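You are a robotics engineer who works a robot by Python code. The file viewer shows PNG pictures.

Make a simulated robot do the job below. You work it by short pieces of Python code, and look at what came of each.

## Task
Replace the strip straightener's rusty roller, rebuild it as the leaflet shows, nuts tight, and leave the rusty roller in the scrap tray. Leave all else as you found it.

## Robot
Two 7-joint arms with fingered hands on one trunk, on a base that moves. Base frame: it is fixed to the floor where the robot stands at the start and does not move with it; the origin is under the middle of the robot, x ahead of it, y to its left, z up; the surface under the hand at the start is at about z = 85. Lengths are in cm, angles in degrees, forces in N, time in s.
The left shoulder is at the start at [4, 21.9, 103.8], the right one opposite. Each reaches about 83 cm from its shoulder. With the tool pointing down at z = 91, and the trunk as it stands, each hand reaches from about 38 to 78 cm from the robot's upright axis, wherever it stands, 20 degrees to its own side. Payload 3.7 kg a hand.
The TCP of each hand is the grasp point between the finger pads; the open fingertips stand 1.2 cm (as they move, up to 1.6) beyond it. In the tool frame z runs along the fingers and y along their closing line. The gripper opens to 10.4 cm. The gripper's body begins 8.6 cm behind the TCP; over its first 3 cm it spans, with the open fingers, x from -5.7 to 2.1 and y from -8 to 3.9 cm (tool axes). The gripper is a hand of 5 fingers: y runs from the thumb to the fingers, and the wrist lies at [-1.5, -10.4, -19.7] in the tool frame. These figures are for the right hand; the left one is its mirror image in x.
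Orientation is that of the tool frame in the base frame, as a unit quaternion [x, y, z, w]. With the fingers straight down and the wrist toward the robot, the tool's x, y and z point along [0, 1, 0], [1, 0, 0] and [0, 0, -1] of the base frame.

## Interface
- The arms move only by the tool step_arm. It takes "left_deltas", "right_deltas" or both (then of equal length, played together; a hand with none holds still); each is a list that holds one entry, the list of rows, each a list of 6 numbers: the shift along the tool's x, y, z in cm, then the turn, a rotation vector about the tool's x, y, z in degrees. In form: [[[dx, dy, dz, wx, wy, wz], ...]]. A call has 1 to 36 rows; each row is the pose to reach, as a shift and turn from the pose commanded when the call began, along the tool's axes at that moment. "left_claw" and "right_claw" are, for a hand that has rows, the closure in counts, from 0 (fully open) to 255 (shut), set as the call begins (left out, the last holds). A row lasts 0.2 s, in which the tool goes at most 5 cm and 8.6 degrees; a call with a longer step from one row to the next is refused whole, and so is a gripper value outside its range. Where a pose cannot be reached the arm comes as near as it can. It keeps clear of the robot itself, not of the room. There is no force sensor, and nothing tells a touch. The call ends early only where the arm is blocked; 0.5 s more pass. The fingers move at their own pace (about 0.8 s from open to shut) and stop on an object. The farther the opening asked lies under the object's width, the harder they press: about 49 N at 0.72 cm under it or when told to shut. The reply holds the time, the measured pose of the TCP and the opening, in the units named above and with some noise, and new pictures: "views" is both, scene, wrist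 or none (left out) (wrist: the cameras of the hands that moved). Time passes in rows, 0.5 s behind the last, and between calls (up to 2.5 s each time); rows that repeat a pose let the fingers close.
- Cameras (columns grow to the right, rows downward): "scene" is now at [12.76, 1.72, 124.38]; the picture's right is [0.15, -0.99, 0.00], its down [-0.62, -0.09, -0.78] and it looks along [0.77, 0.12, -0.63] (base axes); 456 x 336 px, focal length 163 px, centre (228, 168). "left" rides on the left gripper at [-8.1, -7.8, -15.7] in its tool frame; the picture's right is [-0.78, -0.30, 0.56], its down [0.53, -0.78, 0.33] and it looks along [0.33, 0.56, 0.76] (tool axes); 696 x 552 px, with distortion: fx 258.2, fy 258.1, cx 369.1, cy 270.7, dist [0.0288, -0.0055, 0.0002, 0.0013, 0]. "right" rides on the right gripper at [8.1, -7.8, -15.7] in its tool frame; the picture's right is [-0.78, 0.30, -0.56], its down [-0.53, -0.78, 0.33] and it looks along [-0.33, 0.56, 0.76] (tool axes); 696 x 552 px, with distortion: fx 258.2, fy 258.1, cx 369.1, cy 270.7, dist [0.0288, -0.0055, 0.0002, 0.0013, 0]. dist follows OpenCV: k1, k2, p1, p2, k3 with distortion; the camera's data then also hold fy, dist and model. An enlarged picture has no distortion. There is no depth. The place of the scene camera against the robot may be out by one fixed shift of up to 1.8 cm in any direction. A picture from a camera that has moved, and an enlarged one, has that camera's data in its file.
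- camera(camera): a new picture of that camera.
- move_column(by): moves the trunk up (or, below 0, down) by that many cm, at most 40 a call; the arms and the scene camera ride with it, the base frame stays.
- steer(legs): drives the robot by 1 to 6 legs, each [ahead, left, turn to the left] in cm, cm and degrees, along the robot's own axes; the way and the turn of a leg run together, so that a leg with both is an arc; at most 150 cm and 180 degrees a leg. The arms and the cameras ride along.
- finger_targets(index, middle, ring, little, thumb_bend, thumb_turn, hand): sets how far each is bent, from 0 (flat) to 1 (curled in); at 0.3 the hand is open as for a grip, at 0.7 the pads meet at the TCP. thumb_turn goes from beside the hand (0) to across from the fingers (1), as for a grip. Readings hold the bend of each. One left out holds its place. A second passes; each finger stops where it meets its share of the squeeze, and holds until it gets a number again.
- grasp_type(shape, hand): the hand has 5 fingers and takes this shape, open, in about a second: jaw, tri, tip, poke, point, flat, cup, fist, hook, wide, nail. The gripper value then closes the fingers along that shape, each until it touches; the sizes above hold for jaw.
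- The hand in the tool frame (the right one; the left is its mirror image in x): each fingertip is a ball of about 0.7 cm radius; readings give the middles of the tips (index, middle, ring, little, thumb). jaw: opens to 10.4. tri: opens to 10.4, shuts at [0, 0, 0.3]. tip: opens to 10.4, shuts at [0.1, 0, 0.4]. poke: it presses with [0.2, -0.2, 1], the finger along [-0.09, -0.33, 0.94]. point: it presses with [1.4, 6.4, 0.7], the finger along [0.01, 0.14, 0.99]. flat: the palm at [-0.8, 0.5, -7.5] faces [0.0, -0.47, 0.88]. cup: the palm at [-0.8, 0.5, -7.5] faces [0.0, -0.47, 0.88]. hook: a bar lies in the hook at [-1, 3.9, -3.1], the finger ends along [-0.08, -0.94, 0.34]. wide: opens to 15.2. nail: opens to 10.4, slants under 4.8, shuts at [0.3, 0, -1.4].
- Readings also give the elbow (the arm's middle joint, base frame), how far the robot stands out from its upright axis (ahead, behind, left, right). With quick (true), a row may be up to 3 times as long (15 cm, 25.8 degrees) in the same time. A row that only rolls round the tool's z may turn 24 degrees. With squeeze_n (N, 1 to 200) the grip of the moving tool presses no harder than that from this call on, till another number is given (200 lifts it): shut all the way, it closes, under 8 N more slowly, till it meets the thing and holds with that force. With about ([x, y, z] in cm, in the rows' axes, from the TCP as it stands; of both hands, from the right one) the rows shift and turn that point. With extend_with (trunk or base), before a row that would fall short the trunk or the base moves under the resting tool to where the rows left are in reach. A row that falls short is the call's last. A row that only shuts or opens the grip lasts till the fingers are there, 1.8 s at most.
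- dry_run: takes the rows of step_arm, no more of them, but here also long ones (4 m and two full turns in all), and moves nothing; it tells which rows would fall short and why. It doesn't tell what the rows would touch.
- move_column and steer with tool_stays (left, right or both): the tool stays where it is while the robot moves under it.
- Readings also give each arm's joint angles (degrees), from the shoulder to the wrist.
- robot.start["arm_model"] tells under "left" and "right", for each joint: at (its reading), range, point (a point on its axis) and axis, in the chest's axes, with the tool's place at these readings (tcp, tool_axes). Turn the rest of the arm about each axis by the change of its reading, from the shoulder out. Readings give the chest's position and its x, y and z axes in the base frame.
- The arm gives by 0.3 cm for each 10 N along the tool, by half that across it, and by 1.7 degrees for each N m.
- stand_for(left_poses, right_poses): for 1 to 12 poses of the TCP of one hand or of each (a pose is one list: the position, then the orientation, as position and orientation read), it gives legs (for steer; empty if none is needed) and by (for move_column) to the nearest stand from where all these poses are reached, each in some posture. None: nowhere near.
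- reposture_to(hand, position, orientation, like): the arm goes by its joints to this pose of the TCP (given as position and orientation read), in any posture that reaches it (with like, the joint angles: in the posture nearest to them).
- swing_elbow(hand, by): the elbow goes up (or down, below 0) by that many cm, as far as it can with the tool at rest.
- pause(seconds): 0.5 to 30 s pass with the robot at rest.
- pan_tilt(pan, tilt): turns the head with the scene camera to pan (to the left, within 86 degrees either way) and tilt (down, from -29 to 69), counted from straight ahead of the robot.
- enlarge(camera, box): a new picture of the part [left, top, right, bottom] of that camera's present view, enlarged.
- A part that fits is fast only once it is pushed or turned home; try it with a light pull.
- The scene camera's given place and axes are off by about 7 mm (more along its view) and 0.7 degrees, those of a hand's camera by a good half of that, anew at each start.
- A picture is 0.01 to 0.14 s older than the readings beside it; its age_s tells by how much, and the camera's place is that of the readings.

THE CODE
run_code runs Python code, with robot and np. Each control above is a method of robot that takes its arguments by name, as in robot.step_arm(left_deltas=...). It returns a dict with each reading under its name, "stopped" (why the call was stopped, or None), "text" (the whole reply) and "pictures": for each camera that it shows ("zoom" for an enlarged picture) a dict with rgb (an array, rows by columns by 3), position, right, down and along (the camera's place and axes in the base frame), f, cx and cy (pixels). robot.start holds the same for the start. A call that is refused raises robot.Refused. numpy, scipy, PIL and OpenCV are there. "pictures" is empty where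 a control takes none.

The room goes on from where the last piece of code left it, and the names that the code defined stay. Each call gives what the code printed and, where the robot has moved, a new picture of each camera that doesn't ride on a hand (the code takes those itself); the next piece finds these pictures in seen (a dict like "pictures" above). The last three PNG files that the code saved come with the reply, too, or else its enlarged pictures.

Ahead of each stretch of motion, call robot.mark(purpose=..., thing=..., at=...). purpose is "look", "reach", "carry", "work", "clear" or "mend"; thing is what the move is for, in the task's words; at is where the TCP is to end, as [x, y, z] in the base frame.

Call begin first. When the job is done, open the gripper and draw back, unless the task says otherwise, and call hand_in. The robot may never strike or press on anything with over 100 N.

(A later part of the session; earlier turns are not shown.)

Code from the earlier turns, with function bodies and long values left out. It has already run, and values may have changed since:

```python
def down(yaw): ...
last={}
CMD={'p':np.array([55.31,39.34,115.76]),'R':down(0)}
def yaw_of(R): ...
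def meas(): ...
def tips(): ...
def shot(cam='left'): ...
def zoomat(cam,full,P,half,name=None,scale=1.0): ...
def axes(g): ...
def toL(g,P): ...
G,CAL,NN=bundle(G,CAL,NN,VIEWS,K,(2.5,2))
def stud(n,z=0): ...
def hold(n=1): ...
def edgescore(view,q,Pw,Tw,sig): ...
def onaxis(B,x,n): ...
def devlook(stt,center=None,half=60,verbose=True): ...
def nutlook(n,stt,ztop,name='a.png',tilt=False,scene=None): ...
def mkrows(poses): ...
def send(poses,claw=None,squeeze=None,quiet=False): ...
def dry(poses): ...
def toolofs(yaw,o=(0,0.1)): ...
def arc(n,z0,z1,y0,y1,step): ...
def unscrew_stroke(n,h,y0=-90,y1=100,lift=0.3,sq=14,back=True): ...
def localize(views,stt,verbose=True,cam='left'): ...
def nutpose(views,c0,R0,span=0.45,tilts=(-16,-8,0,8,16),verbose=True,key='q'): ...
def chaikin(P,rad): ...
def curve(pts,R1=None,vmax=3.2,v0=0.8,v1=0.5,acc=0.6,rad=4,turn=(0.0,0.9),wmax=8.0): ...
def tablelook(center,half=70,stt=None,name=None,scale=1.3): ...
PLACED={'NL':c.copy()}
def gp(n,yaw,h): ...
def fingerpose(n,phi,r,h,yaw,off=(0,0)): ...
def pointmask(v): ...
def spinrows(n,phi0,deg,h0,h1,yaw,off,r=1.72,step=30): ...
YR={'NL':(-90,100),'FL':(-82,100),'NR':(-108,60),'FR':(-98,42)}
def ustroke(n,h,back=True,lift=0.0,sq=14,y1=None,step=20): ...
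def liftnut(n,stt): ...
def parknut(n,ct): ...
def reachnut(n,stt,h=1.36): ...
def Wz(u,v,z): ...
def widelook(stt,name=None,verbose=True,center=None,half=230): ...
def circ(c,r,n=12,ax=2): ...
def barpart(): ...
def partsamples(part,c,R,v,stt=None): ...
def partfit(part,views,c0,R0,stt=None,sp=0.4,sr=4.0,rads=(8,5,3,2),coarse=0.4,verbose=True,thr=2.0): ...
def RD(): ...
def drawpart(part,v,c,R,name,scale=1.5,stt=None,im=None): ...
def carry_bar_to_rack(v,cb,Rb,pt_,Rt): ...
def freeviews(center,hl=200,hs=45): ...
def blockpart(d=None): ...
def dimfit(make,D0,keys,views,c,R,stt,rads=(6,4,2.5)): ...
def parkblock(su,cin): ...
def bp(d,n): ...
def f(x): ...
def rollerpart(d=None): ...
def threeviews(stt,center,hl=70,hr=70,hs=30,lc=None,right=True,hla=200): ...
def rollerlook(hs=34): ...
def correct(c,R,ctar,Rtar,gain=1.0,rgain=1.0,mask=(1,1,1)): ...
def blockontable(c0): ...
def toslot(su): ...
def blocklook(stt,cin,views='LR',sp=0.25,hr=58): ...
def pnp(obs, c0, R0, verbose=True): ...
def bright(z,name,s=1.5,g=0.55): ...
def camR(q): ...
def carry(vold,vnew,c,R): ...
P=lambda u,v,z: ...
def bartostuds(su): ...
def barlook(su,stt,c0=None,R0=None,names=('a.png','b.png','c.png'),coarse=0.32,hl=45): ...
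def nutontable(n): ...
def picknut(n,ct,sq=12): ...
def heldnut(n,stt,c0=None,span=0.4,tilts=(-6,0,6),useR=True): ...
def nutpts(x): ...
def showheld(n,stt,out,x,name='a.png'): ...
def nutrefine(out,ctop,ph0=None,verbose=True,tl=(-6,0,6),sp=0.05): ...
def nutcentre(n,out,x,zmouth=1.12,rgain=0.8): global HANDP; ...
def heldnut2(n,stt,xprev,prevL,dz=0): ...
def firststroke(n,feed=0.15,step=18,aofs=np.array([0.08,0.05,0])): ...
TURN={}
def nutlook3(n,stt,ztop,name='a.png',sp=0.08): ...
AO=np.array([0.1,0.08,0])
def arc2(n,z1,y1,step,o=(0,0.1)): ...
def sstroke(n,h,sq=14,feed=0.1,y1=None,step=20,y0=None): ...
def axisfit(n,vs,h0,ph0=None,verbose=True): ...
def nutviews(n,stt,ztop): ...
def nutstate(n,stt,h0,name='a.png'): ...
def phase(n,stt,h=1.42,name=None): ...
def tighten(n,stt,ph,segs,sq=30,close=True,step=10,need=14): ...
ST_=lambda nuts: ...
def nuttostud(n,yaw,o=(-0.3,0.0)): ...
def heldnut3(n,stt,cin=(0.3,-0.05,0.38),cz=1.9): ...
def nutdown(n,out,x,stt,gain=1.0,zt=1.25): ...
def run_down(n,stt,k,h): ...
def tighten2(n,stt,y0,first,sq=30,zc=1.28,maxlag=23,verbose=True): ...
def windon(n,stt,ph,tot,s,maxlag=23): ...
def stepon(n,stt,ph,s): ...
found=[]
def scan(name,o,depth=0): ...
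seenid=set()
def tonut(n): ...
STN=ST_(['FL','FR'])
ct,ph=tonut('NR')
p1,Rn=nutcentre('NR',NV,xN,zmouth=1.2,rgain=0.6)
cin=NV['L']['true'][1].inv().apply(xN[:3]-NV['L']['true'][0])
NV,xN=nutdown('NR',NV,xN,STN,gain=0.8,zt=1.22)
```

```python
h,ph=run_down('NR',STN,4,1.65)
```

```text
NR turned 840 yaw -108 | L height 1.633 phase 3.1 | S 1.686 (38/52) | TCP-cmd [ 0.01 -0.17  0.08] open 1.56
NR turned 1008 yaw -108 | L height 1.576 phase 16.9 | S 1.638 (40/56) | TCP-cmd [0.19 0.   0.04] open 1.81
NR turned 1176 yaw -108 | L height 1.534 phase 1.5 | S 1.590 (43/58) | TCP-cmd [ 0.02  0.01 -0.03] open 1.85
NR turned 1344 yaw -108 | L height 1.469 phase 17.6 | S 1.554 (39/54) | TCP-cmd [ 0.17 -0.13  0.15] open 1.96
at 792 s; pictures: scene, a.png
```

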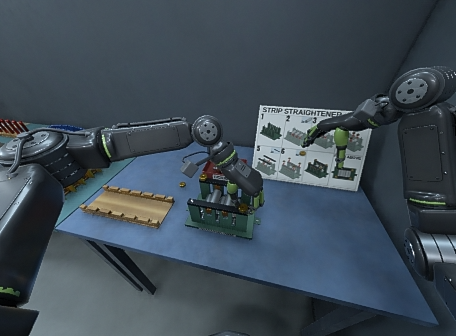

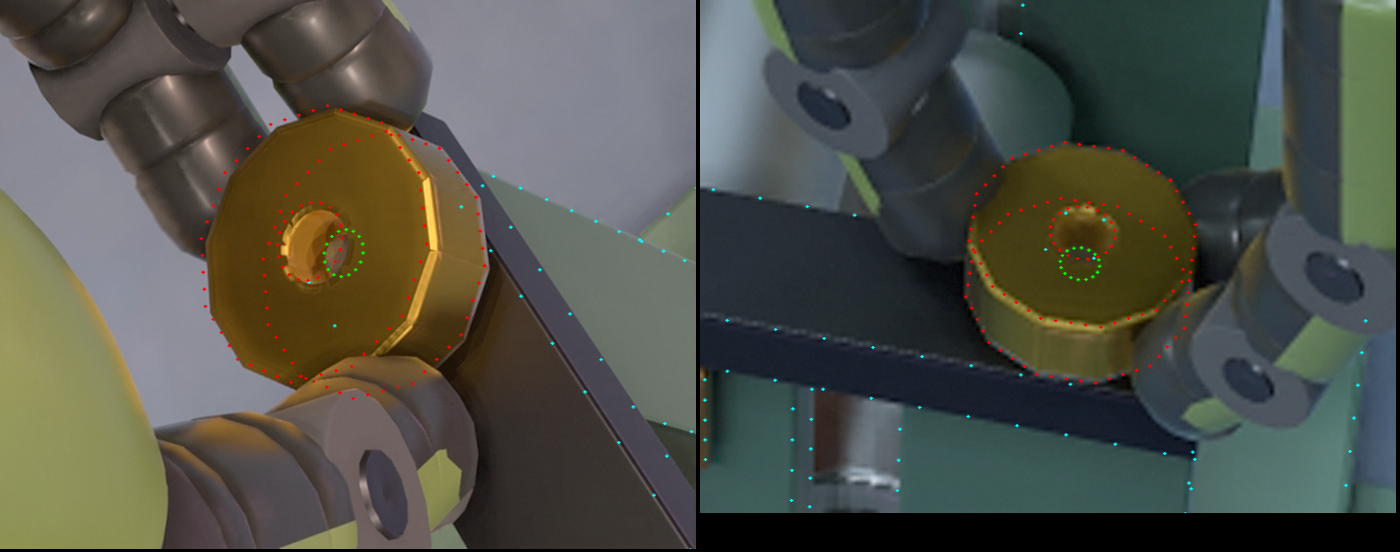

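```python
def stepon(n,stt,ph,s):
    y0=yaw_of(CMD['R']); y1=max(y0-s,YR[n][0]); d=y0-y1
    send(arc2(n,CMD['p'][2],y1,18 if d>30 else 11),quiet=True)
    p2,yt,ct=phase(n,stt,name='a.png'); mv=(ph-p2+4)%30-4 if d<=26 else d-((p2-(ph-d)+14)%30-14); TURN[n]+=mv
    print(f"yaw {y0:.0f}->{y1:.0f} ({yt:.1f}) phase {ph:.1f}->{p2:.1f} moved {mv:.1f} of {d:.0f} turned {TURN[n]:.0f} open {last['left_opening']} nut in tool",ct.round(2),'tips',tips()[[0,1,4]].tolist()); return p2,mv,d
def finalstroke(n,stt,y0,first,sq=28,zc=1.3,limit=22):
    send(hold(1)+arc2(n,G['zb']+zc,y0,22),claw=158,quiet=True)
    ph,yt,ct=phase(n,stt); print('phase when let go',round(ph,1),ct.round(2))
    send(hold(1),claw=255,squeeze=sq,quiet=True)
    ph,mv,d=stepon(n,stt,ph,first); wind=max(0,d-mv)
    while yaw_of(CMD['R'])-YR[n][0]>4 and wind<limit and tips()[4][1]>-1.0 and tips()[0][1]>0.8:
        ph,mv,d=stepon(n,stt,ph,float(np.clip(limit+1-wind,6,21))); wind=max(0,wind+d-mv)
    print('wind-up',round(wind,1)); return ph,wind
robot.mark(purpose='work',thing='nut',at=[float(v) for v in gp('NR',-108,1.3)])
ph,wind=finalstroke('NR',STN,60,90)
```

```text
phase when let go 13.4 [-0.02 -0.19 -0.2 ]
yaw 60->-30 (-29.9) phase 13.4->15.4 moved 88.0 of 90 turned 1432 open 1.51 nut in tool [-0.17 -0.04 -0.21] tips [[-0.92, 1.56, 0.45], [0.83, 1.39, 0.4], [0.12, -1.72, 0.28]]
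wind-up 2.0
at 799 s; pictures: scene, a.png
```

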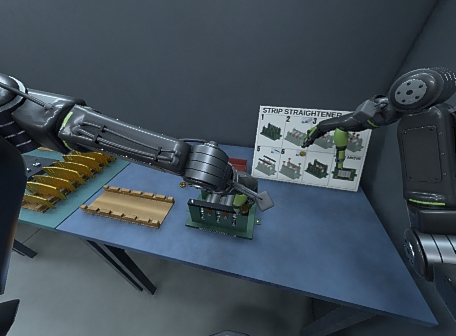

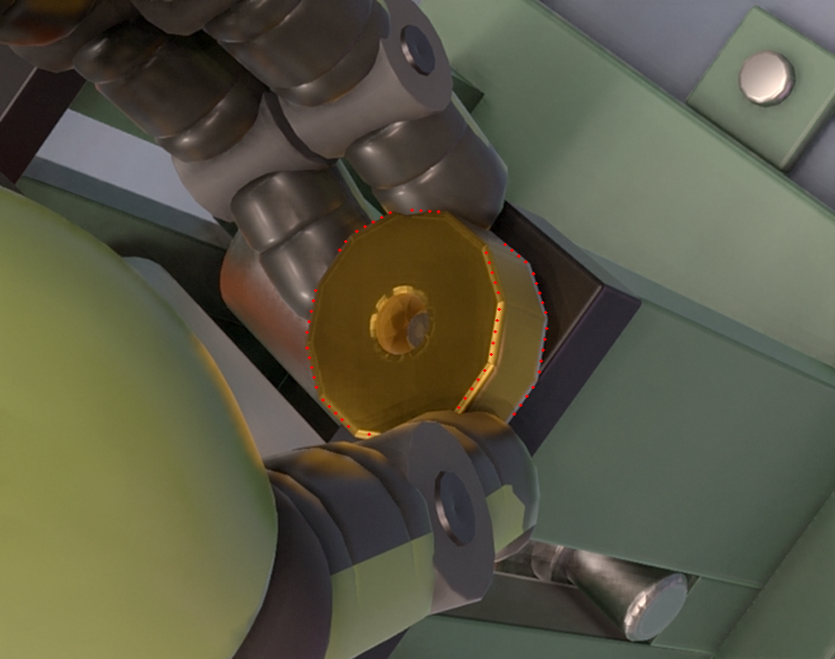

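```python
def carryon(n,stt,ph,wind,limit=22):
    while yaw_of(CMD['R'])-YR[n][0]>4 and wind<limit and tips()[4][1]<-1.0 and tips()[0][1]>0.95:
        ph,mv,d=stepon(n,stt,ph,float(np.clip(limit+1-wind,6,21))); wind=max(0,wind+d-mv)
    print('wind-up',round(wind,1)); return ph,wind
def finalstroke(n,stt,y0,first,sq=28,zc=1.3,limit=22):
    send(hold(1)+arc2(n,G['zb']+zc,y0,22),claw=158,quiet=True)
    ph,yt,ct=phase(n,stt); print('phase when let go',round(ph,1),ct.round(2))
    send(hold(1),claw=255,squeeze=sq,quiet=True)
    ph,mv,d=stepon(n,stt,ph,first); return carryon(n,stt,ph,max(0,d-mv),limit)
ph,wind=carryon('NR',STN,ph,wind)
```

```text
yaw -30->-51 (-50.4) phase 15.4->27.5 moved 17.9 of 21 turned 1450 open 1.57 nut in tool [-0.09 -0.25 -0.13] tips [[-0.89, 1.38, 0.35], [0.87, 1.34, 0.42], [0.12, -1.72, 0.28]]
yaw -51->-69 (-68.6) phase 27.5->8.0 moved 19.5 of 18 turned 1469 open 1.59 nut in tool [-0.13 -0.16 -0.26] tips [[-0.86, 1.46, 0.27], [0.87, 1.34, 0.42], [0.01, -1.62, 0.27]]
yaw -69->-88 (-88.0) phase 8.0->22.1 moved 15.9 of 19 turned 1485 open 1.45 nut in tool [-0.39  0.01 -0.21] tips [[-0.81, 1.74, 0.44], [1.12, 1.05, 0.33], [-0.04, -1.58, 0.17]]
yaw -88->-104 (-103.5) phase 22.1->6.3 moved 15.7 of 16 turned 1501 open 1.45 nut in tool [-0.37  0.21 -0.15] tips [[-0.82, 1.54, 0.44], [1.12, 1.05, 0.33], [0.03, -1.6, 0.28]]
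wind-up 7.3
at 803 s; pictures: scene, a.png
```

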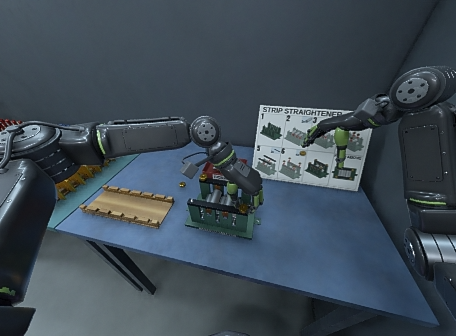

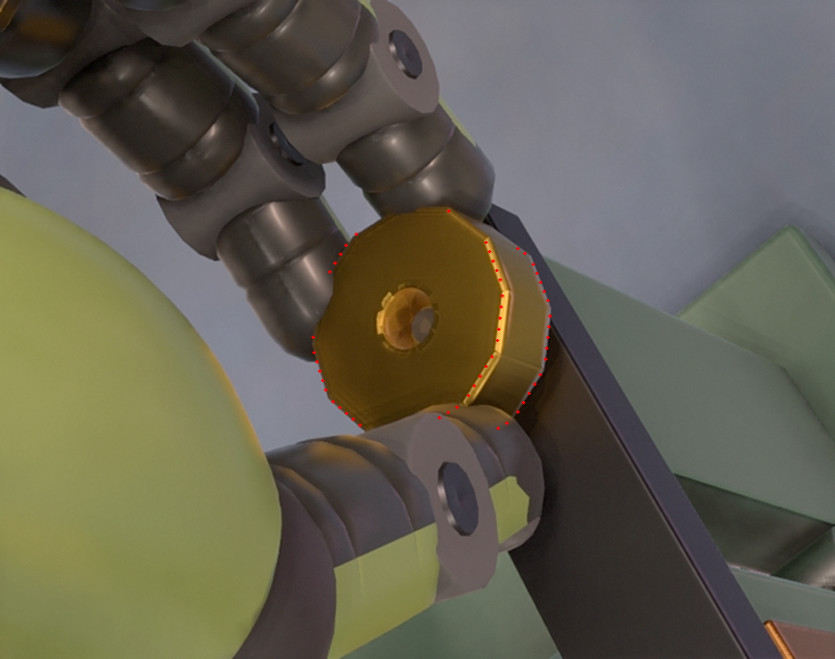

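```python
robot.mark(purpose='work',thing='nut',at=[float(v) for v in gp('NR',-30,1.25)])
ph,wind=finalstroke('NR',STN,50,21,sq=30,zc=1.25,limit=23)
```

```text
phase when let go 3.8 [ 0.09 -0.12 -0.15]
yaw 50->29 (29.2) phase 3.8->25.8 moved 8.0 of 21 turned 1509 open 1.26 nut in tool [-0.4   0.09 -0.07] tips [[-0.97, 1.46, 0.33], [1.02, 0.84, 0.22], [-0.51, -1.71, 0.31]]
yaw 29->18 (18.6) phase 25.8->8.7 moved 17.1 of 11 turned 1526 open 1.21 nut in tool [-0.59 -0.22 -0.23] tips [[-0.97, 1.46, 0.33], [0.86, 0.9, 0.2], [-0.04, -1.82, 0.34]]
yaw 18->1 (1.8) phase 8.7->2.1 moved 6.6 of 17 turned 1533 open 0.01 nut in tool [-0.59 -1.   -0.18] tips [[-0.92, 0.71, 0.36], [0.9, 0.71, 0.26], [0.89, 0.49, -0.44]]
wind-up 17.4
at 812 s; pictures: scene, a.png
```

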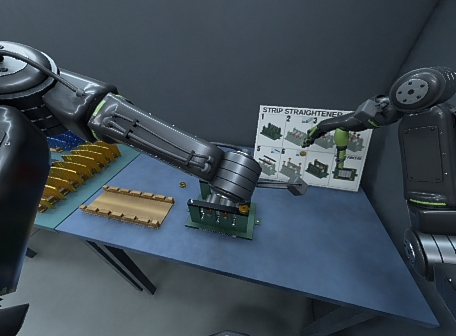

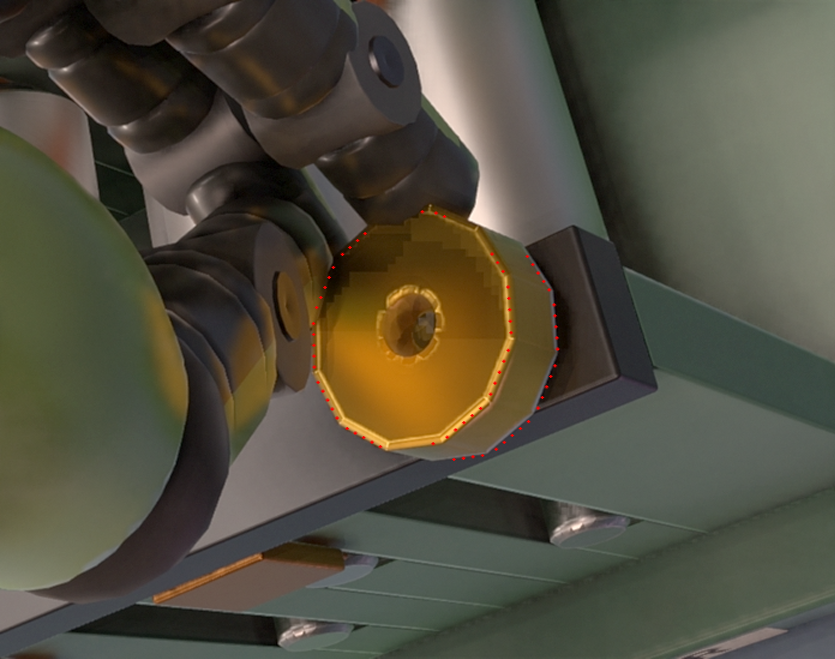

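```python
def tug(n,stt,y0=28,sq=32,zc=1.22,limit=23,first=15):
    send(hold(1),claw=158,quiet=True) if last['left_opening']<1 else None
    send((hold(1) if last['left_opening']<3 else [])+arc2(n,G['zb']+zc,y0,20),claw=158,quiet=True)
    ph,yt,ct=phase(n,stt); print('phase when let go',round(ph,1),ct.round(2))
    send(hold(1),claw=255,squeeze=sq,quiet=True); wind=0; s=first; ox=0.8*ct[0]; tot=0
    while True:
        y0=yaw_of(CMD['R']); y1=max(y0-s,YR[n][0]); d=y0-y1
        if d<4: break
        rows=[(np.r_[stud(n)[:2],CMD['p'][2]]+AO+toolofs(y0-d*t,(ox,0.1)),down(y0-d*t)) for t in ((0.5,1) if d>8 else (1,))]
        send(rows,quiet=True)
        p2,yt,ct=phase(n,stt,name='a.png'); mv=(ph-p2+4)%30-4; TURN[n]+=mv; tot+=mv; wind=max(0,wind+d-mv)
        print(f"yaw {y0:.0f}->{y1:.0f} phase {ph:.1f}->{p2:.1f} moved {mv:.1f} of {d:.0f} wind {wind:.1f} turned {TURN[n]:.0f} open {last['left_opening']} ox {ox:.2f} nut in tool",ct.round(2),'tips',tips()[[0,1,4]].tolist()); ph=p2
        if wind>=limit or tips()[4][1]>-1.0 or tips()[0][1]<0.95: break
        ox=float(np.clip(ox+0.6*ct[0],-0.5,0.5)); s=float(np.clip(limit+1-wind,5,14))
    return ph,wind,tot
robot.mark(purpose='mend',thing='nut',at=[float(v) for v in gp('NR',0,1.22)])
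ph,wind,tot=tug('NR',STN)
```

```text
phase when let go 2.9 [-0.18  0.01 -0.27]
yaw 28->13 phase 2.9->2.4 moved 0.5 of 15 wind 14.5 turned 1533 open 1.3 ox -0.14 nut in tool [-0.37 -0.2  -0.27] tips [[-0.76, 1.56, 0.43], [1.09, 0.87, 0.23], [-0.37, -1.73, 0.2]]
yaw 13->4 phase 2.4->1.2 moved 1.2 of 9 wind 22.8 turned 1534 open 1.27 ox -0.37 nut in tool [-0.45 -0.18 -0.39] tips [[-0.76, 1.56, 0.43], [1.15, 0.77, 0.19], [-0.65, -1.73, 0.24]]
yaw 4->-1 phase 1.2->25.1 moved 6.1 of 5 wind 21.7 turned 1541 open 1.21 ox -0.50 nut in tool [-0.38 -0.13 -0.41] tips [[-0.95, 1.54, 0.35], [1.04, 0.93, 0.33], [-0.42, -1.59, 0.18]]
yaw -1->-6 phase 25.1->20.7 moved 4.5 of 5 wind 22.2 turned 1545 open 1.05 ox -0.50 nut in tool [-0.62 -0.08 -0.41] tips [[-0.83, 0.9, 0.26], [0.88, 1.01, 0.32], [1.03, 0.57, -0.74]]
at 819 s; pictures: scene, a.png
```

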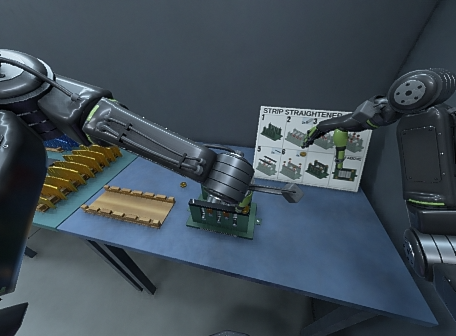

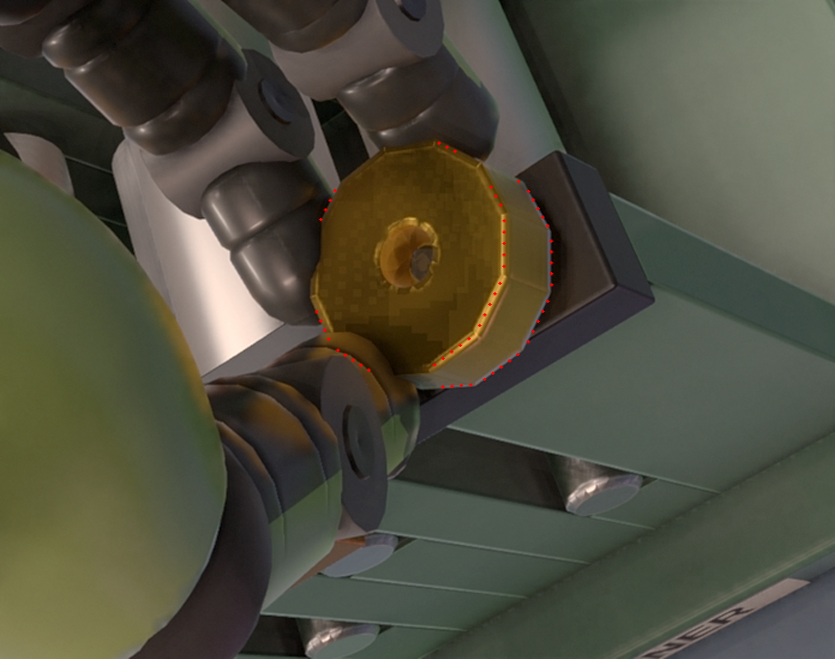

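```python
robot.mark(purpose='clear',thing='nut',at=[float(v) for v in CMD['p']+[0,0,4]])
send(hold(1),claw=150)
ph,yt,ct=phase('NR',STN,name='a.png'); print('phase now',round(ph,1),ct.round(2)); G['phNR']=ph
found=[]
for k,v in list(globals().items()):
    if not k.startswith('__') and k not in('found','HIST','LOG','STORE'): scan(k,v)
seenid=set()
for nm,o in found:
    if id(o['rgb']) in seenid: continue
    seenid.add(id(o['rgb']))
    if o['rgb'].shape[1]==696: print(nm,np.round(o['position'],1),round(o['f']),end=' | ')
```

```text
time_s: 820.4
left_position: [51.18, 6.73, 98.09]
left_orientation: [0.742, 0.67, 0.01, 0.009]
left_opening: 3.9
left_shape: tri
left_bend: [0.53, 0.54, 0.95, 0.96, 0.66, 1.0]
left_fingertips: [[-0.89, 2.93, 0.33], [0.93, 2.77, 0.41], [2.51, -0.74, -5.49], [3.57, -0.72, -6.2], [0.6, -0.66, -0.23]]
left_joint angles: [119.7, 22.4, -111.4, 123.4, 67.6, -71.3, 101.0]
left_elbow: [38.43, 36.5, 128.29]
right_position: [64.24, -14.33, 106.98]
right_orientation: [0.461, 0.887, 0.011, 0.008]
right_opening: 10.39
right_shape: jaw
right_bend: [0.3, 0.3, 0.3, 0.3, 0.3, 0.97]
right_fingertips: [[0.57, 5.8, 0.24], [-1.05, 5.82, 0.39], [-2.75, 5.84, -0.01], [-4.34, 5.76, -1.99], [0.06, -5.93, 0.23]]
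right_joint angles: [65.0, 24.2, -18.1, 93.0, 53.7, -106.7, -1.6]
right_elbow: [39.55, -30.42, 103.17]
left joints allow a turn about the tool's z of: [240.0, -120.0]
trunk travel left (down, up): [-37.3, 9.8]
robot x, y, heading: [7.63, 4.07, 0.4]
stands out: [64.1, 35.5, 39.3, 41.3]
chest position: [8.97, 4.4, 113.8]
chest axes: [[1.0, 0.0026, -0.0084], [-0.0026, 1.0, -0.0023], [0.0084, 0.0023, 1.0]]
head pan, tilt: [8.6, 38.8]
Traceback (most recent call last):
  File "code183", line 3, in <module>
    send(hold(1),claw=150)
    ~~~~^^^^^^^^^^^^^^^^^^
  File "code46", line 25, in send
    print(r['text']); raise RuntimeError('far from the commanded pose')
                      ^^^^^^^^^^^^^^^^^^^^^^^^^^^^^^^^^^^^^^^^^^^^^^^^^
RuntimeError: far from the commanded pose
at 820 s; pictures: scene
```

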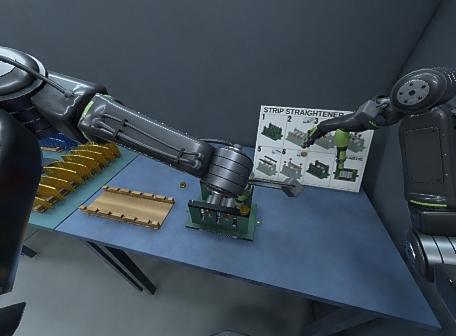

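```python
print(CMD['p'],yaw_of(CMD['R']))
Lf=shot(); B=zoomat('left',Lf,[stud('NR',1.2)],75); bright(B,'a.png',1.5,0.7)
Sf=shot('scene'); z=zoomat('scene',Sf,[stud('NR',1.2)],16); bright(z,'b.png',2,0.7)
p,R=meas(); print('tips (device)',toL(G,p+R.apply(tips())).round(2))
```

```text
[49.506  5.753 97.212] -6.490099387031834
tips (device) [[-0.22 -7.81  1.84]
 [-0.32 -5.98  1.77]
 [-3.93 -4.3   7.57]
 [-3.9  -3.25  8.29]
 [-3.77 -6.2   2.31]]
at 820 s; pictures: a.png, b.png
```

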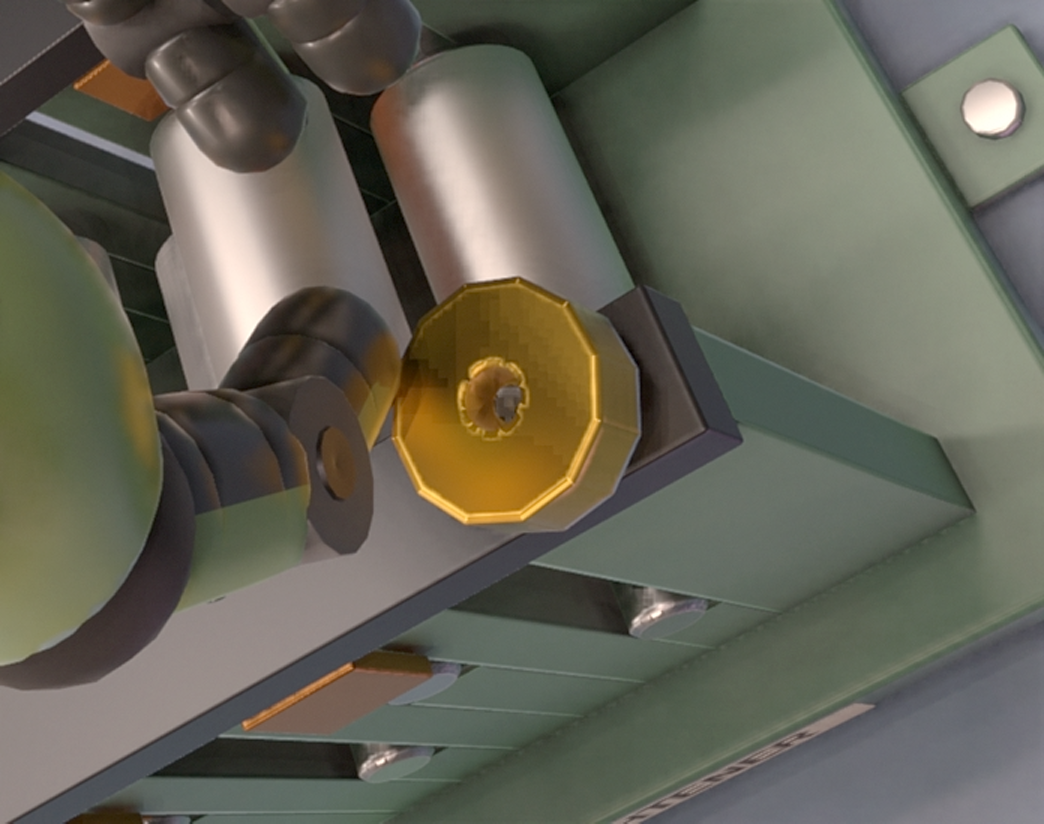

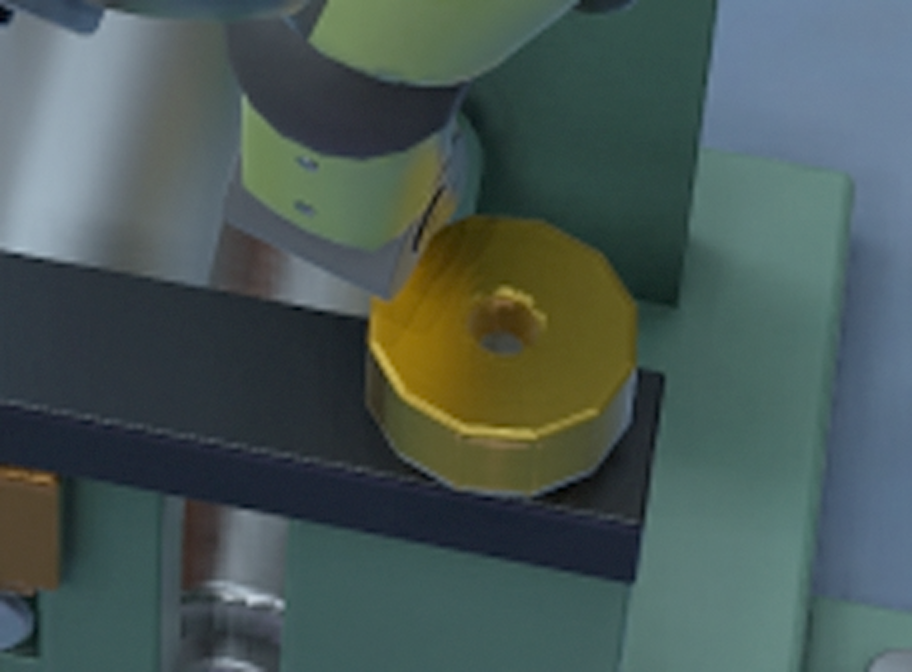

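```python
robot.mark(purpose='mend',thing='nut',at=[51.0,6.7,101.0])
Rn=CMD['R']; send([(np.array([50.9,6.6,98.6]),Rn),(np.array([51.0,6.7,99.8]),Rn),(np.array([51.0,6.7,101.0]),Rn)]); print(tips()[[0,1,4]].tolist(),last['chest position'],last['robot x, y, heading'])
ph,yt,ct=phase('NR',STN,name='a.png'); print('phase now',round(ph,1),ct.round(2)); G['phNR']=ph
found=[]
for k,v in list(globals().items()):
    if not k.startswith('__') and k not in('found','HIST','LOG','STORE'): scan(k,v)
seenid=set()
for nm,o in found:
    if id(o['rgb']) in seenid: continue
    seenid.add(id(o['rgb']))
    if o['rgb'].shape[1]==696: print(nm,np.round(o['position'],1),round(o['f']),end=' | ')
```

```text
t=821.5 cmd [ 51.    6.7 101. ] yaw -6.5 | meas-cmd [ 0.03 -0.03 -0.22] [-0.15  0.17  0.  ] | open 4.59 | q [123, 24, -110, 121, 75, -70, 94] chest z 113.51
[[-0.89, 2.93, 0.33], [0.93, 2.77, 0.41], [-0.04, -3.05, 0.22]] [8.42, 4.03, 113.51] [7.59, 4.06, 0.3]
phase now 20.4 [-0.74 -1.71  3.14]
r['pictures']['left'] [ 53.   20.2 103.2] 258 | R0 [ 49.3  -7.2 119.8] 258 | L0 [ 39.6  27.2 121.5] 258 | ZL [ 39.6  27.2 121.5] 499 | ZR [ 49.3  -7.2 119.8] 533 | st['pictures']['right'] [ 49.3  -7.2 119.8] 258 | st['pictures']['left'] [ 39.6  27.2 121.5] 258 | q [ 41.5  29.8 123.4] 1542 | _[3]['LA'] [ 43.7  16.1 113.3] 535 | _[3]['L'] [ 43.7  16.1 113.3] 2123 | L1 [ 47.6  31.3 131.6] 258 | ZL1 [ 47.6  31.3 131.6] 593 | ZR1 [ 57.4  -3.1 129.7] 501 | ZR2 [ 52.4 -12.4 122.4] 481 | L2 [ 41.9  29.7 123.3] 258 | ZL2 [ 41.9  29.7 123.3] 1542 | ZL2d [ 41.9  29.7 123.3] 717 | ZL2n['FL'] [ 41.9  29.7 123.3] 1541 | ZL2n['NR'] [ 41.9  29.7 123.3] 1555 | ZL2n['FR'] [ 41.9  29.7 123.3] 1555 | ZL2r [ 41.9  29.7 123.3] 1298 | ZR3 [ 52.4 -12.6 122.3] 483 | L3 [ 50.8  32.2 117.1] 258 | ZL3d [ 50.8  32.2 117.1] 532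 | ZL3n['NL'] [ 50.8  32.2 117.1] 1548 | ZL3n['FL'] [ 50.8  32.2 117.1] 1563 | ZL3n['NR'] [ 50.8  32.2 117.1] 1542 | ZL3n['FR'] [ 50.8  32.2 117.1] 1552 | ZL3 [ 50.8  32.2 117.1] 1003 | L4 [ 40.8  27.5 115.9] 258 | ZL4d [ 40.8  27.5 115.9] 529 | ZL4 [ 40.8  27.5 115.9] 1196 | L5 [ 41.   27.2 113.2] 258 | A [ 58.4  36.8 104. ] 1498 | B [ 42.1  -0.6 113.6] 1200 | B1 [ 45.9  10.8 113.3] 1498 | B2 [ 58.6  13.4 113.3] 1498 | B3 [ 58.6  13.4 113.3] 1498 | B4 [ 40.8  27.3 113.2] 1498 | B5 [ 58.7  13.2 113.4] 1483 | B6 [ 58.7  13.2 113.5] 1498 | B7 [ 58.7  13.4 113.4] 1498 | Lf [ 42.1  -0.6 113.6] 258 | B8 [ 58.3  13.3 115.9] 1283 | B9 [ 58.3  13.3 113. ] 1482 | B10 [ 58.4  13.4 113. ] 1482 | B11 [ 58.3  13.4 113.2] 1497 | B12 [ 58.5  13.5 113.3] 1498 | Bx [ 69.8  14.8 113.6] 1498 | A_ [ 59.9  15.  113.5] 536 | B_ [ 59.9  15.  113.5] 1498 | Bn [ 58.6  23.8 105.7] 1284 | Rf [ 52.5 -12.4 122.4] 258 | Lp [ 58.3  36.2 105.8] 258 | ZLrack [ 58.3  36.2 105.8] 458 | grp[0] [ 51.2   5.2 111.7] 394 | Ab [ 41.5   6.4 114.9] 394 | ROLLV[0] [ 60.7  38.8 108.7] 835 | TV['L'] [ 51.3   2.9 113.3] 1286 | TV['LA'] [ 51.3   2.9 113.3] 457 | TV['R'] [ 52.5 -12.6 122.2] 1822 | TV['RA'] [ 52.5 -12.6 122.2] 702 | Ak [ 53.   20.7 107. ] 1547 | ob[0][0] [ 58.7  20.1 107.2] 1548 | TV2['L'] [ 41.4   3.8 114.8] 1483 | TV2['R'] [ 52.5 -12.6 122.2] 1306 | TV2['LA'] [ 41.4   3.8 114.8] 452 | TV2['RA'] [ 52.5 -12.6 122.2] 702 | An [ 53.   20.7 107. ] 698 | RA [ 52.5 -12.4 122.4] 702 | TRY [ 53.   20.7 107. ] 1008 | o [ 52.4 -12.7 122.3] 702 | Lv [ 41.8   2.8 110.6] 1800 | Rv [ 52.4 -12.6 122.4] 2023 | obs[0][0] [ 52.4 -12.6 122.2] 1522 | obs[2][0] [ 41.6   5.7 113.5] 2002 | obs[10][0] [ 41.6   5.7 113.5] 2978 | RB [ 52.5 -12.4 122.4] 3036 | Lold [ 41.1   3.6 113.6] 1778 | BV['LA'] [ 41.5   5.8 112.6] 452 | BV['L']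 [ 41.5   5.8 112.6] 1999 | BV['R'] [ 52.4 -12.6 122.2] 2543 | BV['RA'] [ 52.4 -12.6 122.2] 702 | vs[0] [ 41.6   5.7 113.5] 451 | vs[6] [ 52.4 -12.6 122.2] 2543 | NV['LA'] [ 53.2  -4.8 113.2] 529 | NV['L'] [ 53.2  -4.8 113.2] 2123 |
at 821 s; pictures: scene, a.png
```

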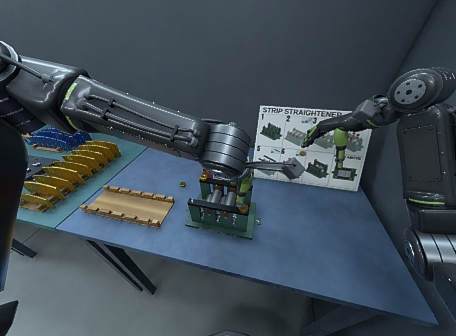

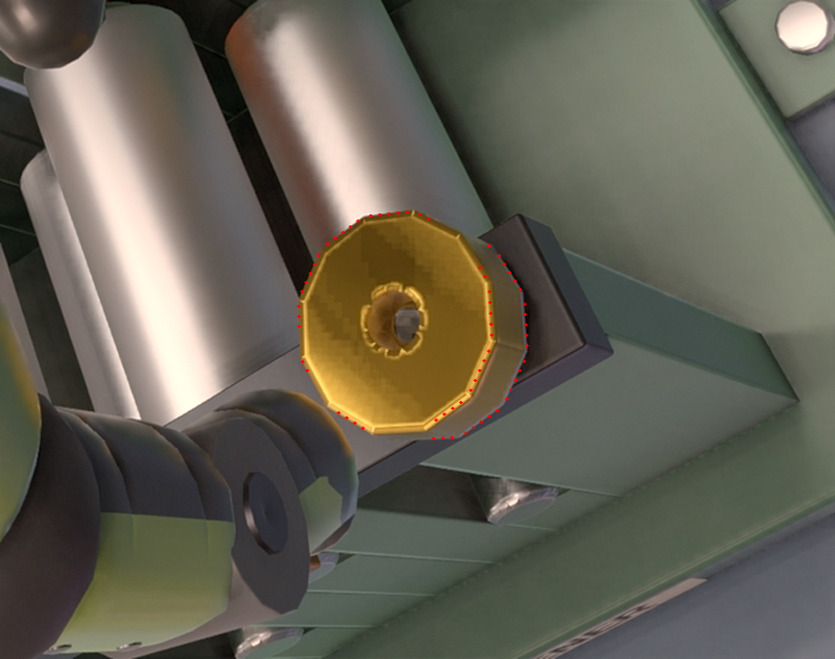

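```python
STN=ST_(['FL','FR','NR']); CUR=STN
pn=PLACED['NL']+toolofs(0)+[0.1,0.05,0]; pn[2]=88.3
robot.mark(purpose='reach',thing='nut',at=[float(pn[0]),float(pn[1]),86.4])
rows=curve([CMD['p']+[1.5,2.5,1.3],np.r_[pn[:2],102.5],pn],down(0),rad=[2,6],vmax=3.2,v0=0.6,v1=0.4,acc=0.55,turn=(0.1,0.8)); t=dry(rows); assert t.startswith('every'),t
send(rows+rows[-1:]); ct,ph=nutontable('NL')
assert np.abs(ct[:2]).max()<0.6
picknut('NL',ct)
nuttostud('NL',100,o=(-0.1,0.05))
NV,xN=heldnut3('NL',STN,cin=(0.1,-0.08,0.35))
```

```text
t=826.2 cmd [66.35 32.21 88.3 ] yaw 0.0 | meas-cmd [-0.05 -0.07 -0.14] [0. 0. 0.] | open 4.36 | q [104, 51, -121, 94, 65, -45, 58] chest z 113.45
nut centre [66.23 32.1  86.04] axis [-0.049  0.01   0.999] tilt 2.9 score 52.2 of 76
nut in tool [-0.013 -0.054  2.17 ] phase 28.4
t=828.9 cmd [66.4  32.22 86.38] yaw 0.0 | meas-cmd [-0.3  -0.27 -0.03] [-0.08  0.08  0.  ] | open 1.86 | q [103, 50, -123, 94, 63, -42, 61] chest z 113.41
[[-0.89, 1.4, 0.33], [0.89, 1.58, 0.42], [0.0, -1.71, 0.22]]
t=833.9 cmd [50.6  21.29 98.62] yaw 100.0 | meas-cmd [-0.04 -0.12 -0.  ] [ 0.07  0.47 -0.02] | open 1.73 | q [124, 18, -124, 101, 112, -101, 167] chest z 113.68
[[-0.85, 1.31, 0.4], [1.01, 1.51, 0.49], [-0.09, -1.68, 0.31]]
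true TCP [50.5  21.08 98.75] true-cmd [-0.1  -0.21  0.13] [0.15 0.46 0.09] inliers 220 of 315
quality {'LA': (220, 315), 'SA': (522, 668)}
84.5 [-5.131  7.474  2.261] [17.2  1.2 -0.7] [(47, 48), (49, 58)]
84.3 [-5.132  7.475  2.267] [16.9  1.8 -0.9] [(46, 49), (53, 58)]
84.1 [-5.129  7.473  2.269] [16.   2.2 -1.1] [(44, 48), (49, 59)]
ring centre off the stud [-0.232 -0.025  2.261] hub mouth [-0.221 -0.007  1.372] tilt about u,v [ 1.2 -0.7] phase 17.2 in tool [0.3  0.11 0.5 ]
at 834 s; pictures: scene, a.png
```

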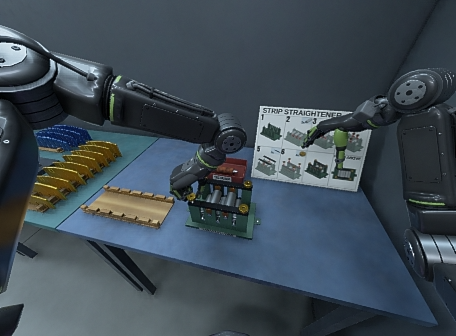

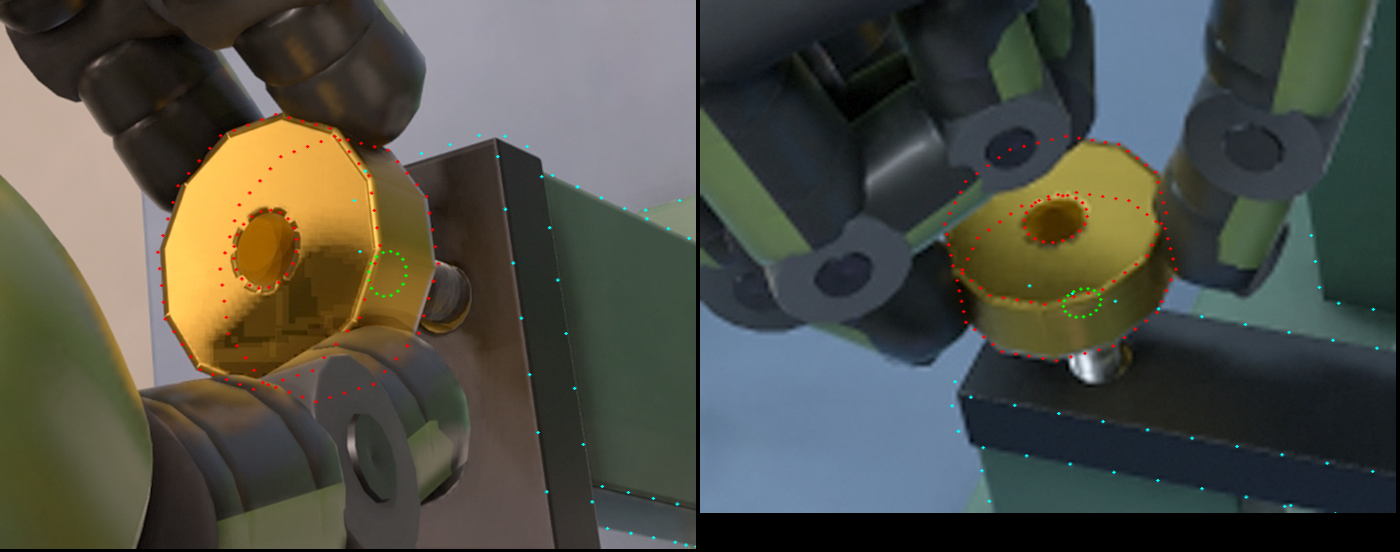

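```python
p1,Rn=nutcentre('NL',NV,xN,zmouth=1.2,rgain=0.5); print(p1-CMD['p'])
send([(p1+[0,0,0.08],Rn),(p1,Rn),(p1,Rn)]); print(tips()[[0,1,4]].tolist())
cin=NV['L']['true'][1].inv().apply(xN[:3]-NV['L']['true'][0])
NV,xN=heldnut3('NL',STN,cin)
off=(toL(G,xN[:3])[0]-toL(G,stud('NL'))[0])
if np.linalg.norm(off[:2])<0.22 and np.abs(xN[4:]).max()<4: NV,xN=nutdown('NL',NV,xN,STN,gain=0.9,zt=1.22)
```

```text
[ 0.23   0.005 -0.173]
t=834.6 cmd [50.83 21.29 98.45] yaw 100.0 | meas-cmd [ 0.02 -0.01 -0.05] [ 0.08 -0.07 -0.13] | open 1.73 | q [124, 19, -124, 101, 111, -101, 166] chest z 113.68
[[-0.85, 1.31, 0.4], [1.01, 1.51, 0.49], [-0.09, -1.68, 0.31]]
true TCP [50.86 21.37 98.48] true-cmd [0.03 0.08 0.03] [ 0.17 -0.13  0.01] inliers 225 of 306
quality {'LA': (225, 306), 'SA': (533, 675)}
90.5 [-4.876  7.627  2.046] [16.3  0.6 -0.7] [(46, 50), (56, 64)]
89.6 [-4.872  7.629  2.039] [-13.1   0.6  -0.7] [(46, 50), (49, 65)]
89.2 [-4.879  7.623  2.048] [15.3 -0.5 -0.7] [(49, 49), (53, 63)]
ring centre off the stud [0.024 0.128 2.046] hub mouth [0.034 0.137 1.156] tilt about u,v [ 0.6 -0.7] phase 16.3 in tool [ 0.43 -0.03  0.44]
t=836.2 cmd [50.79 21.17 97.62] yaw 100.0 | meas-cmd [ 0.05 -0.   -0.06] [ 0.08 -0.07  0.1 ] | open 1.74 | q [123, 18, -125, 101, 111, -100, 167] chest z 113.68
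[[-0.85, 1.31, 0.4], [0.88, 1.54, 0.43], [0.0, -1.72, 0.26]]
true TCP [50.79 21.09 97.65] true-cmd [-0.   -0.09  0.03] [ 0.09 -0.1   0.22] inliers 218 of 294
quality {'LA': (218, 294), 'SA': (512, 647)}
85.5 [-4.882  7.512  1.295] [14.4  1.2 -2.2] [(50, 50), (46, 60)]
83.7 [-4.89   7.499  1.319] [16.4  1.5  1.1] [(46, 49), (45, 57)]
82.8 [-4.879  7.508  1.304] [13.5  1.7 -2. ] [(48, 49), (46, 59)]
ring centre off the stud [0.017 0.012 1.295] hub mouth [0.051 0.031 0.405] tilt about u,v [ 1.2 -2.2] phase 14.4 in tool [0.34 0.13 0.37]
at 836 s; pictures: scene, a.png
```

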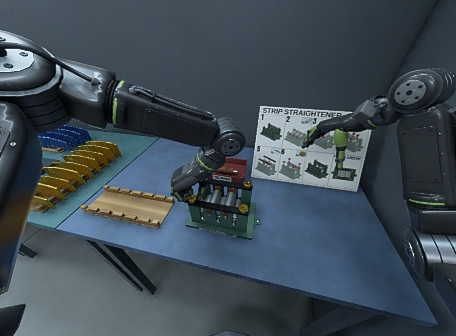

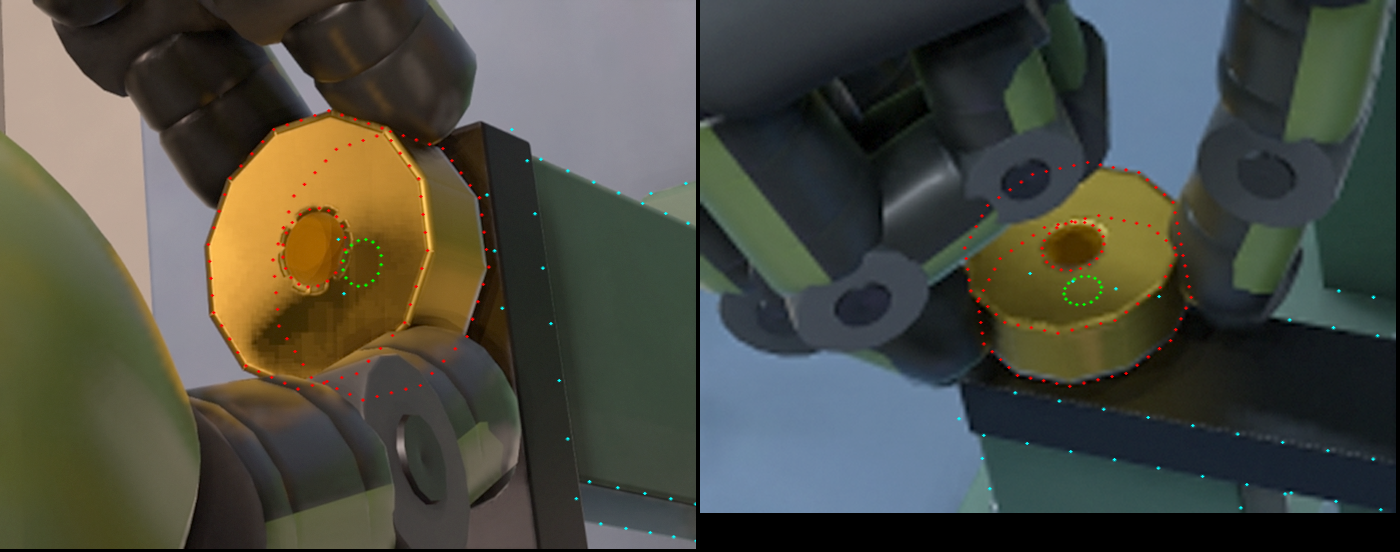

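```python
robot.mark(purpose='work',thing='nut',at=[float(v) for v in gp('NL',-90,1.4)])
send([(CMD['p']-[0,0,0.08],CMD['R'])],quiet=True)
TURN['NL']=firststroke('NL',feed=0.05)
_=nutstate('NL',STN,1.76,'b.png')
h,ph=run_down('NL',STN,3,1.75)
```

```text
offset in tool [-0.29 -0.07 -0.  ]
t=839.3 cmd [50.28 21.24 97.49] yaw -90.0 | meas-cmd [-0.27 -0.08  0.15] [-0.34 -0.23 -0.  ] | open 1.8 | q [107, 58, -105, 106, 126, -61, -51] chest z 113.61
[[-0.85, 1.31, 0.4], [1.03, 1.63, 0.44], [-0.03, -1.72, 0.36]]
NL turned 190 yaw -90 | L height 1.749 phase 8.2 | S 1.772 (34/49) | TCP-cmd [-0.06 -0.22  0.02] open 1.8
NL turned 380 yaw -90 | L height 1.690 phase 23.8 | S 1.719 (37/53) | TCP-cmd [ 0.14 -0.07 -0.17] open 1.55
NL turned 570 yaw -90 | L height 1.642 phase 17.5 | S 1.673 (40/57) | TCP-cmd [ 0.03 -0.25 -0.05] open 1.58
NL turned 760 yaw -90 | L height 1.601 phase 16.3 | S 1.632 (42/61) | TCP-cmd [ 0.04 -0.2  -0.2 ] open 1.7
at 863 s; pictures: scene, b.png, a.png
```

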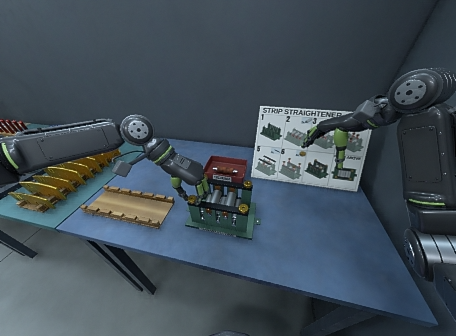

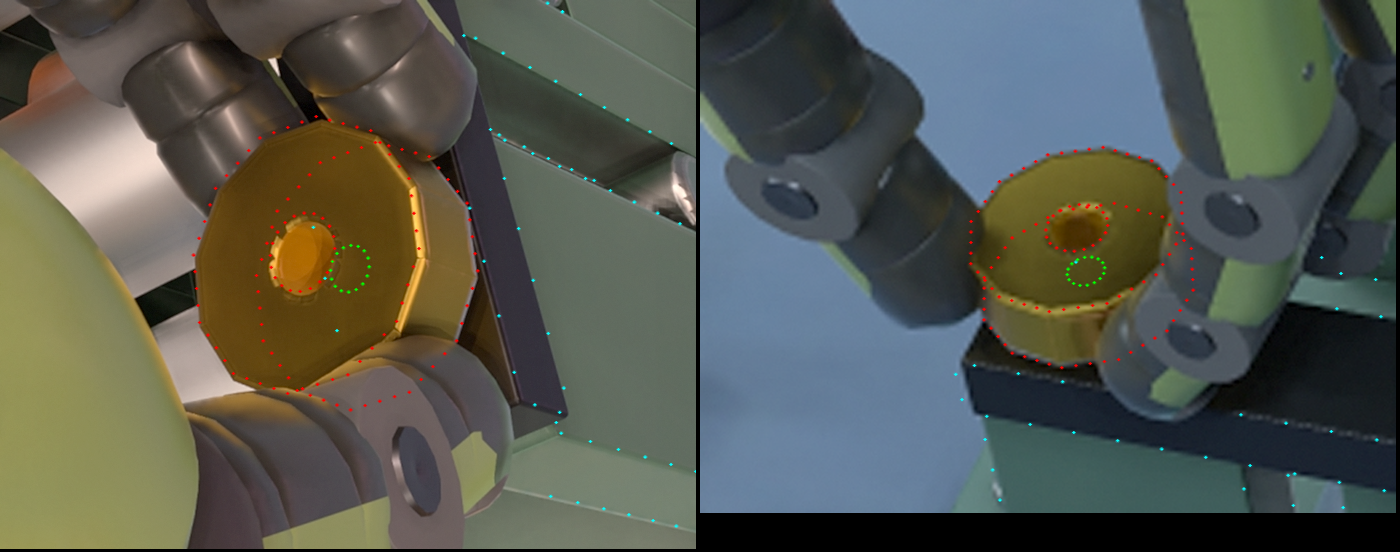

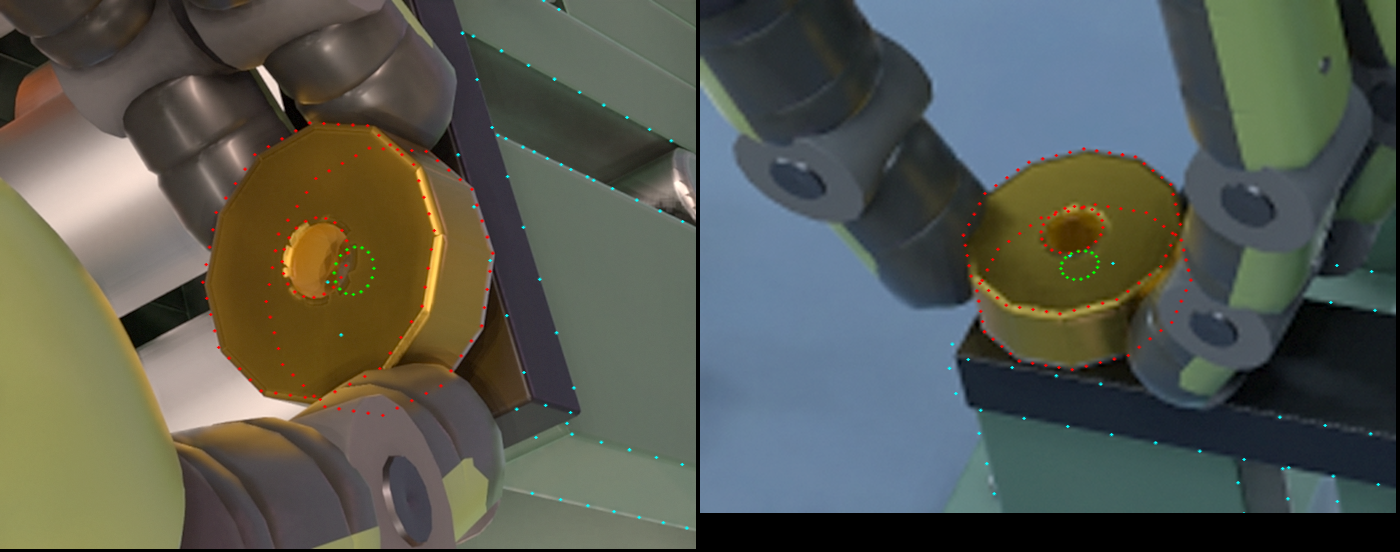

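```python
h,ph=run_down('NL',STN,3,1.6)
robot.mark(purpose='work',thing='nut',at=[float(v) for v in gp('NL',-80,1.3)])
ph,wind=finalstroke('NL',STN,100,110,sq=26,zc=1.3,limit=18)
```

```text
NL turned 950 yaw -90 | L height 1.520 phase 17.1 | S 1.582 (37/55) | TCP-cmd [ 0.17 -0.11 -0.08] open 1.76
NL turned 1140 yaw -90 | L height 1.494 phase 14.5 | S 1.517 (34/51) | TCP-cmd [ 0.27 -0.21 -0.  ] open 1.64
NL turned 1330 yaw -90 | L height 1.428 phase 12.0 | S 1.468 (38/58) | TCP-cmd [-0.07 -0.18 -0.05] open 1.73
phase when let go 9.9 [-0.09 -0.34 -0.04]
yaw 100->-10 (-10.0) phase 9.9->23.7 moved 106.3 of 110 turned 1436 open 1.28 nut in tool [-0.39 -0.22 -0.16] tips [[-0.79, 1.34, 0.4], [0.81, 0.98, 0.28], [0.18, -1.75, 0.23]]
yaw -10->-25 (-25.2) phase 23.7->9.1 moved 14.6 of 15 turned 1451 open 1.27 nut in tool [-0.38 -0.34 -0.09] tips [[-0.79, 1.34, 0.4], [0.81, 0.98, 0.28], [0.18, -1.75, 0.23]]
yaw -25->-40 (-39.7) phase 9.1->0.6 moved 8.5 of 15 turned 1459 open 1.24 nut in tool [-0.58 -0.33 -0.25] tips [[-1.08, 1.43, 0.41], [0.88, 0.9, 0.27], [0.29, -1.76, 0.22]]
yaw -40->-48 (-48.3) phase 0.6->3.3 moved -2.8 of 9 turned 1457 open 1.17 nut in tool [-0.6  -0.31 -0.14] tips [[-1.29, 1.29, 0.39], [0.71, 1.09, 0.37], [0.42, -1.73, 0.19]]
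wind-up 21.8
at 897 s; pictures: scene, a.png
```

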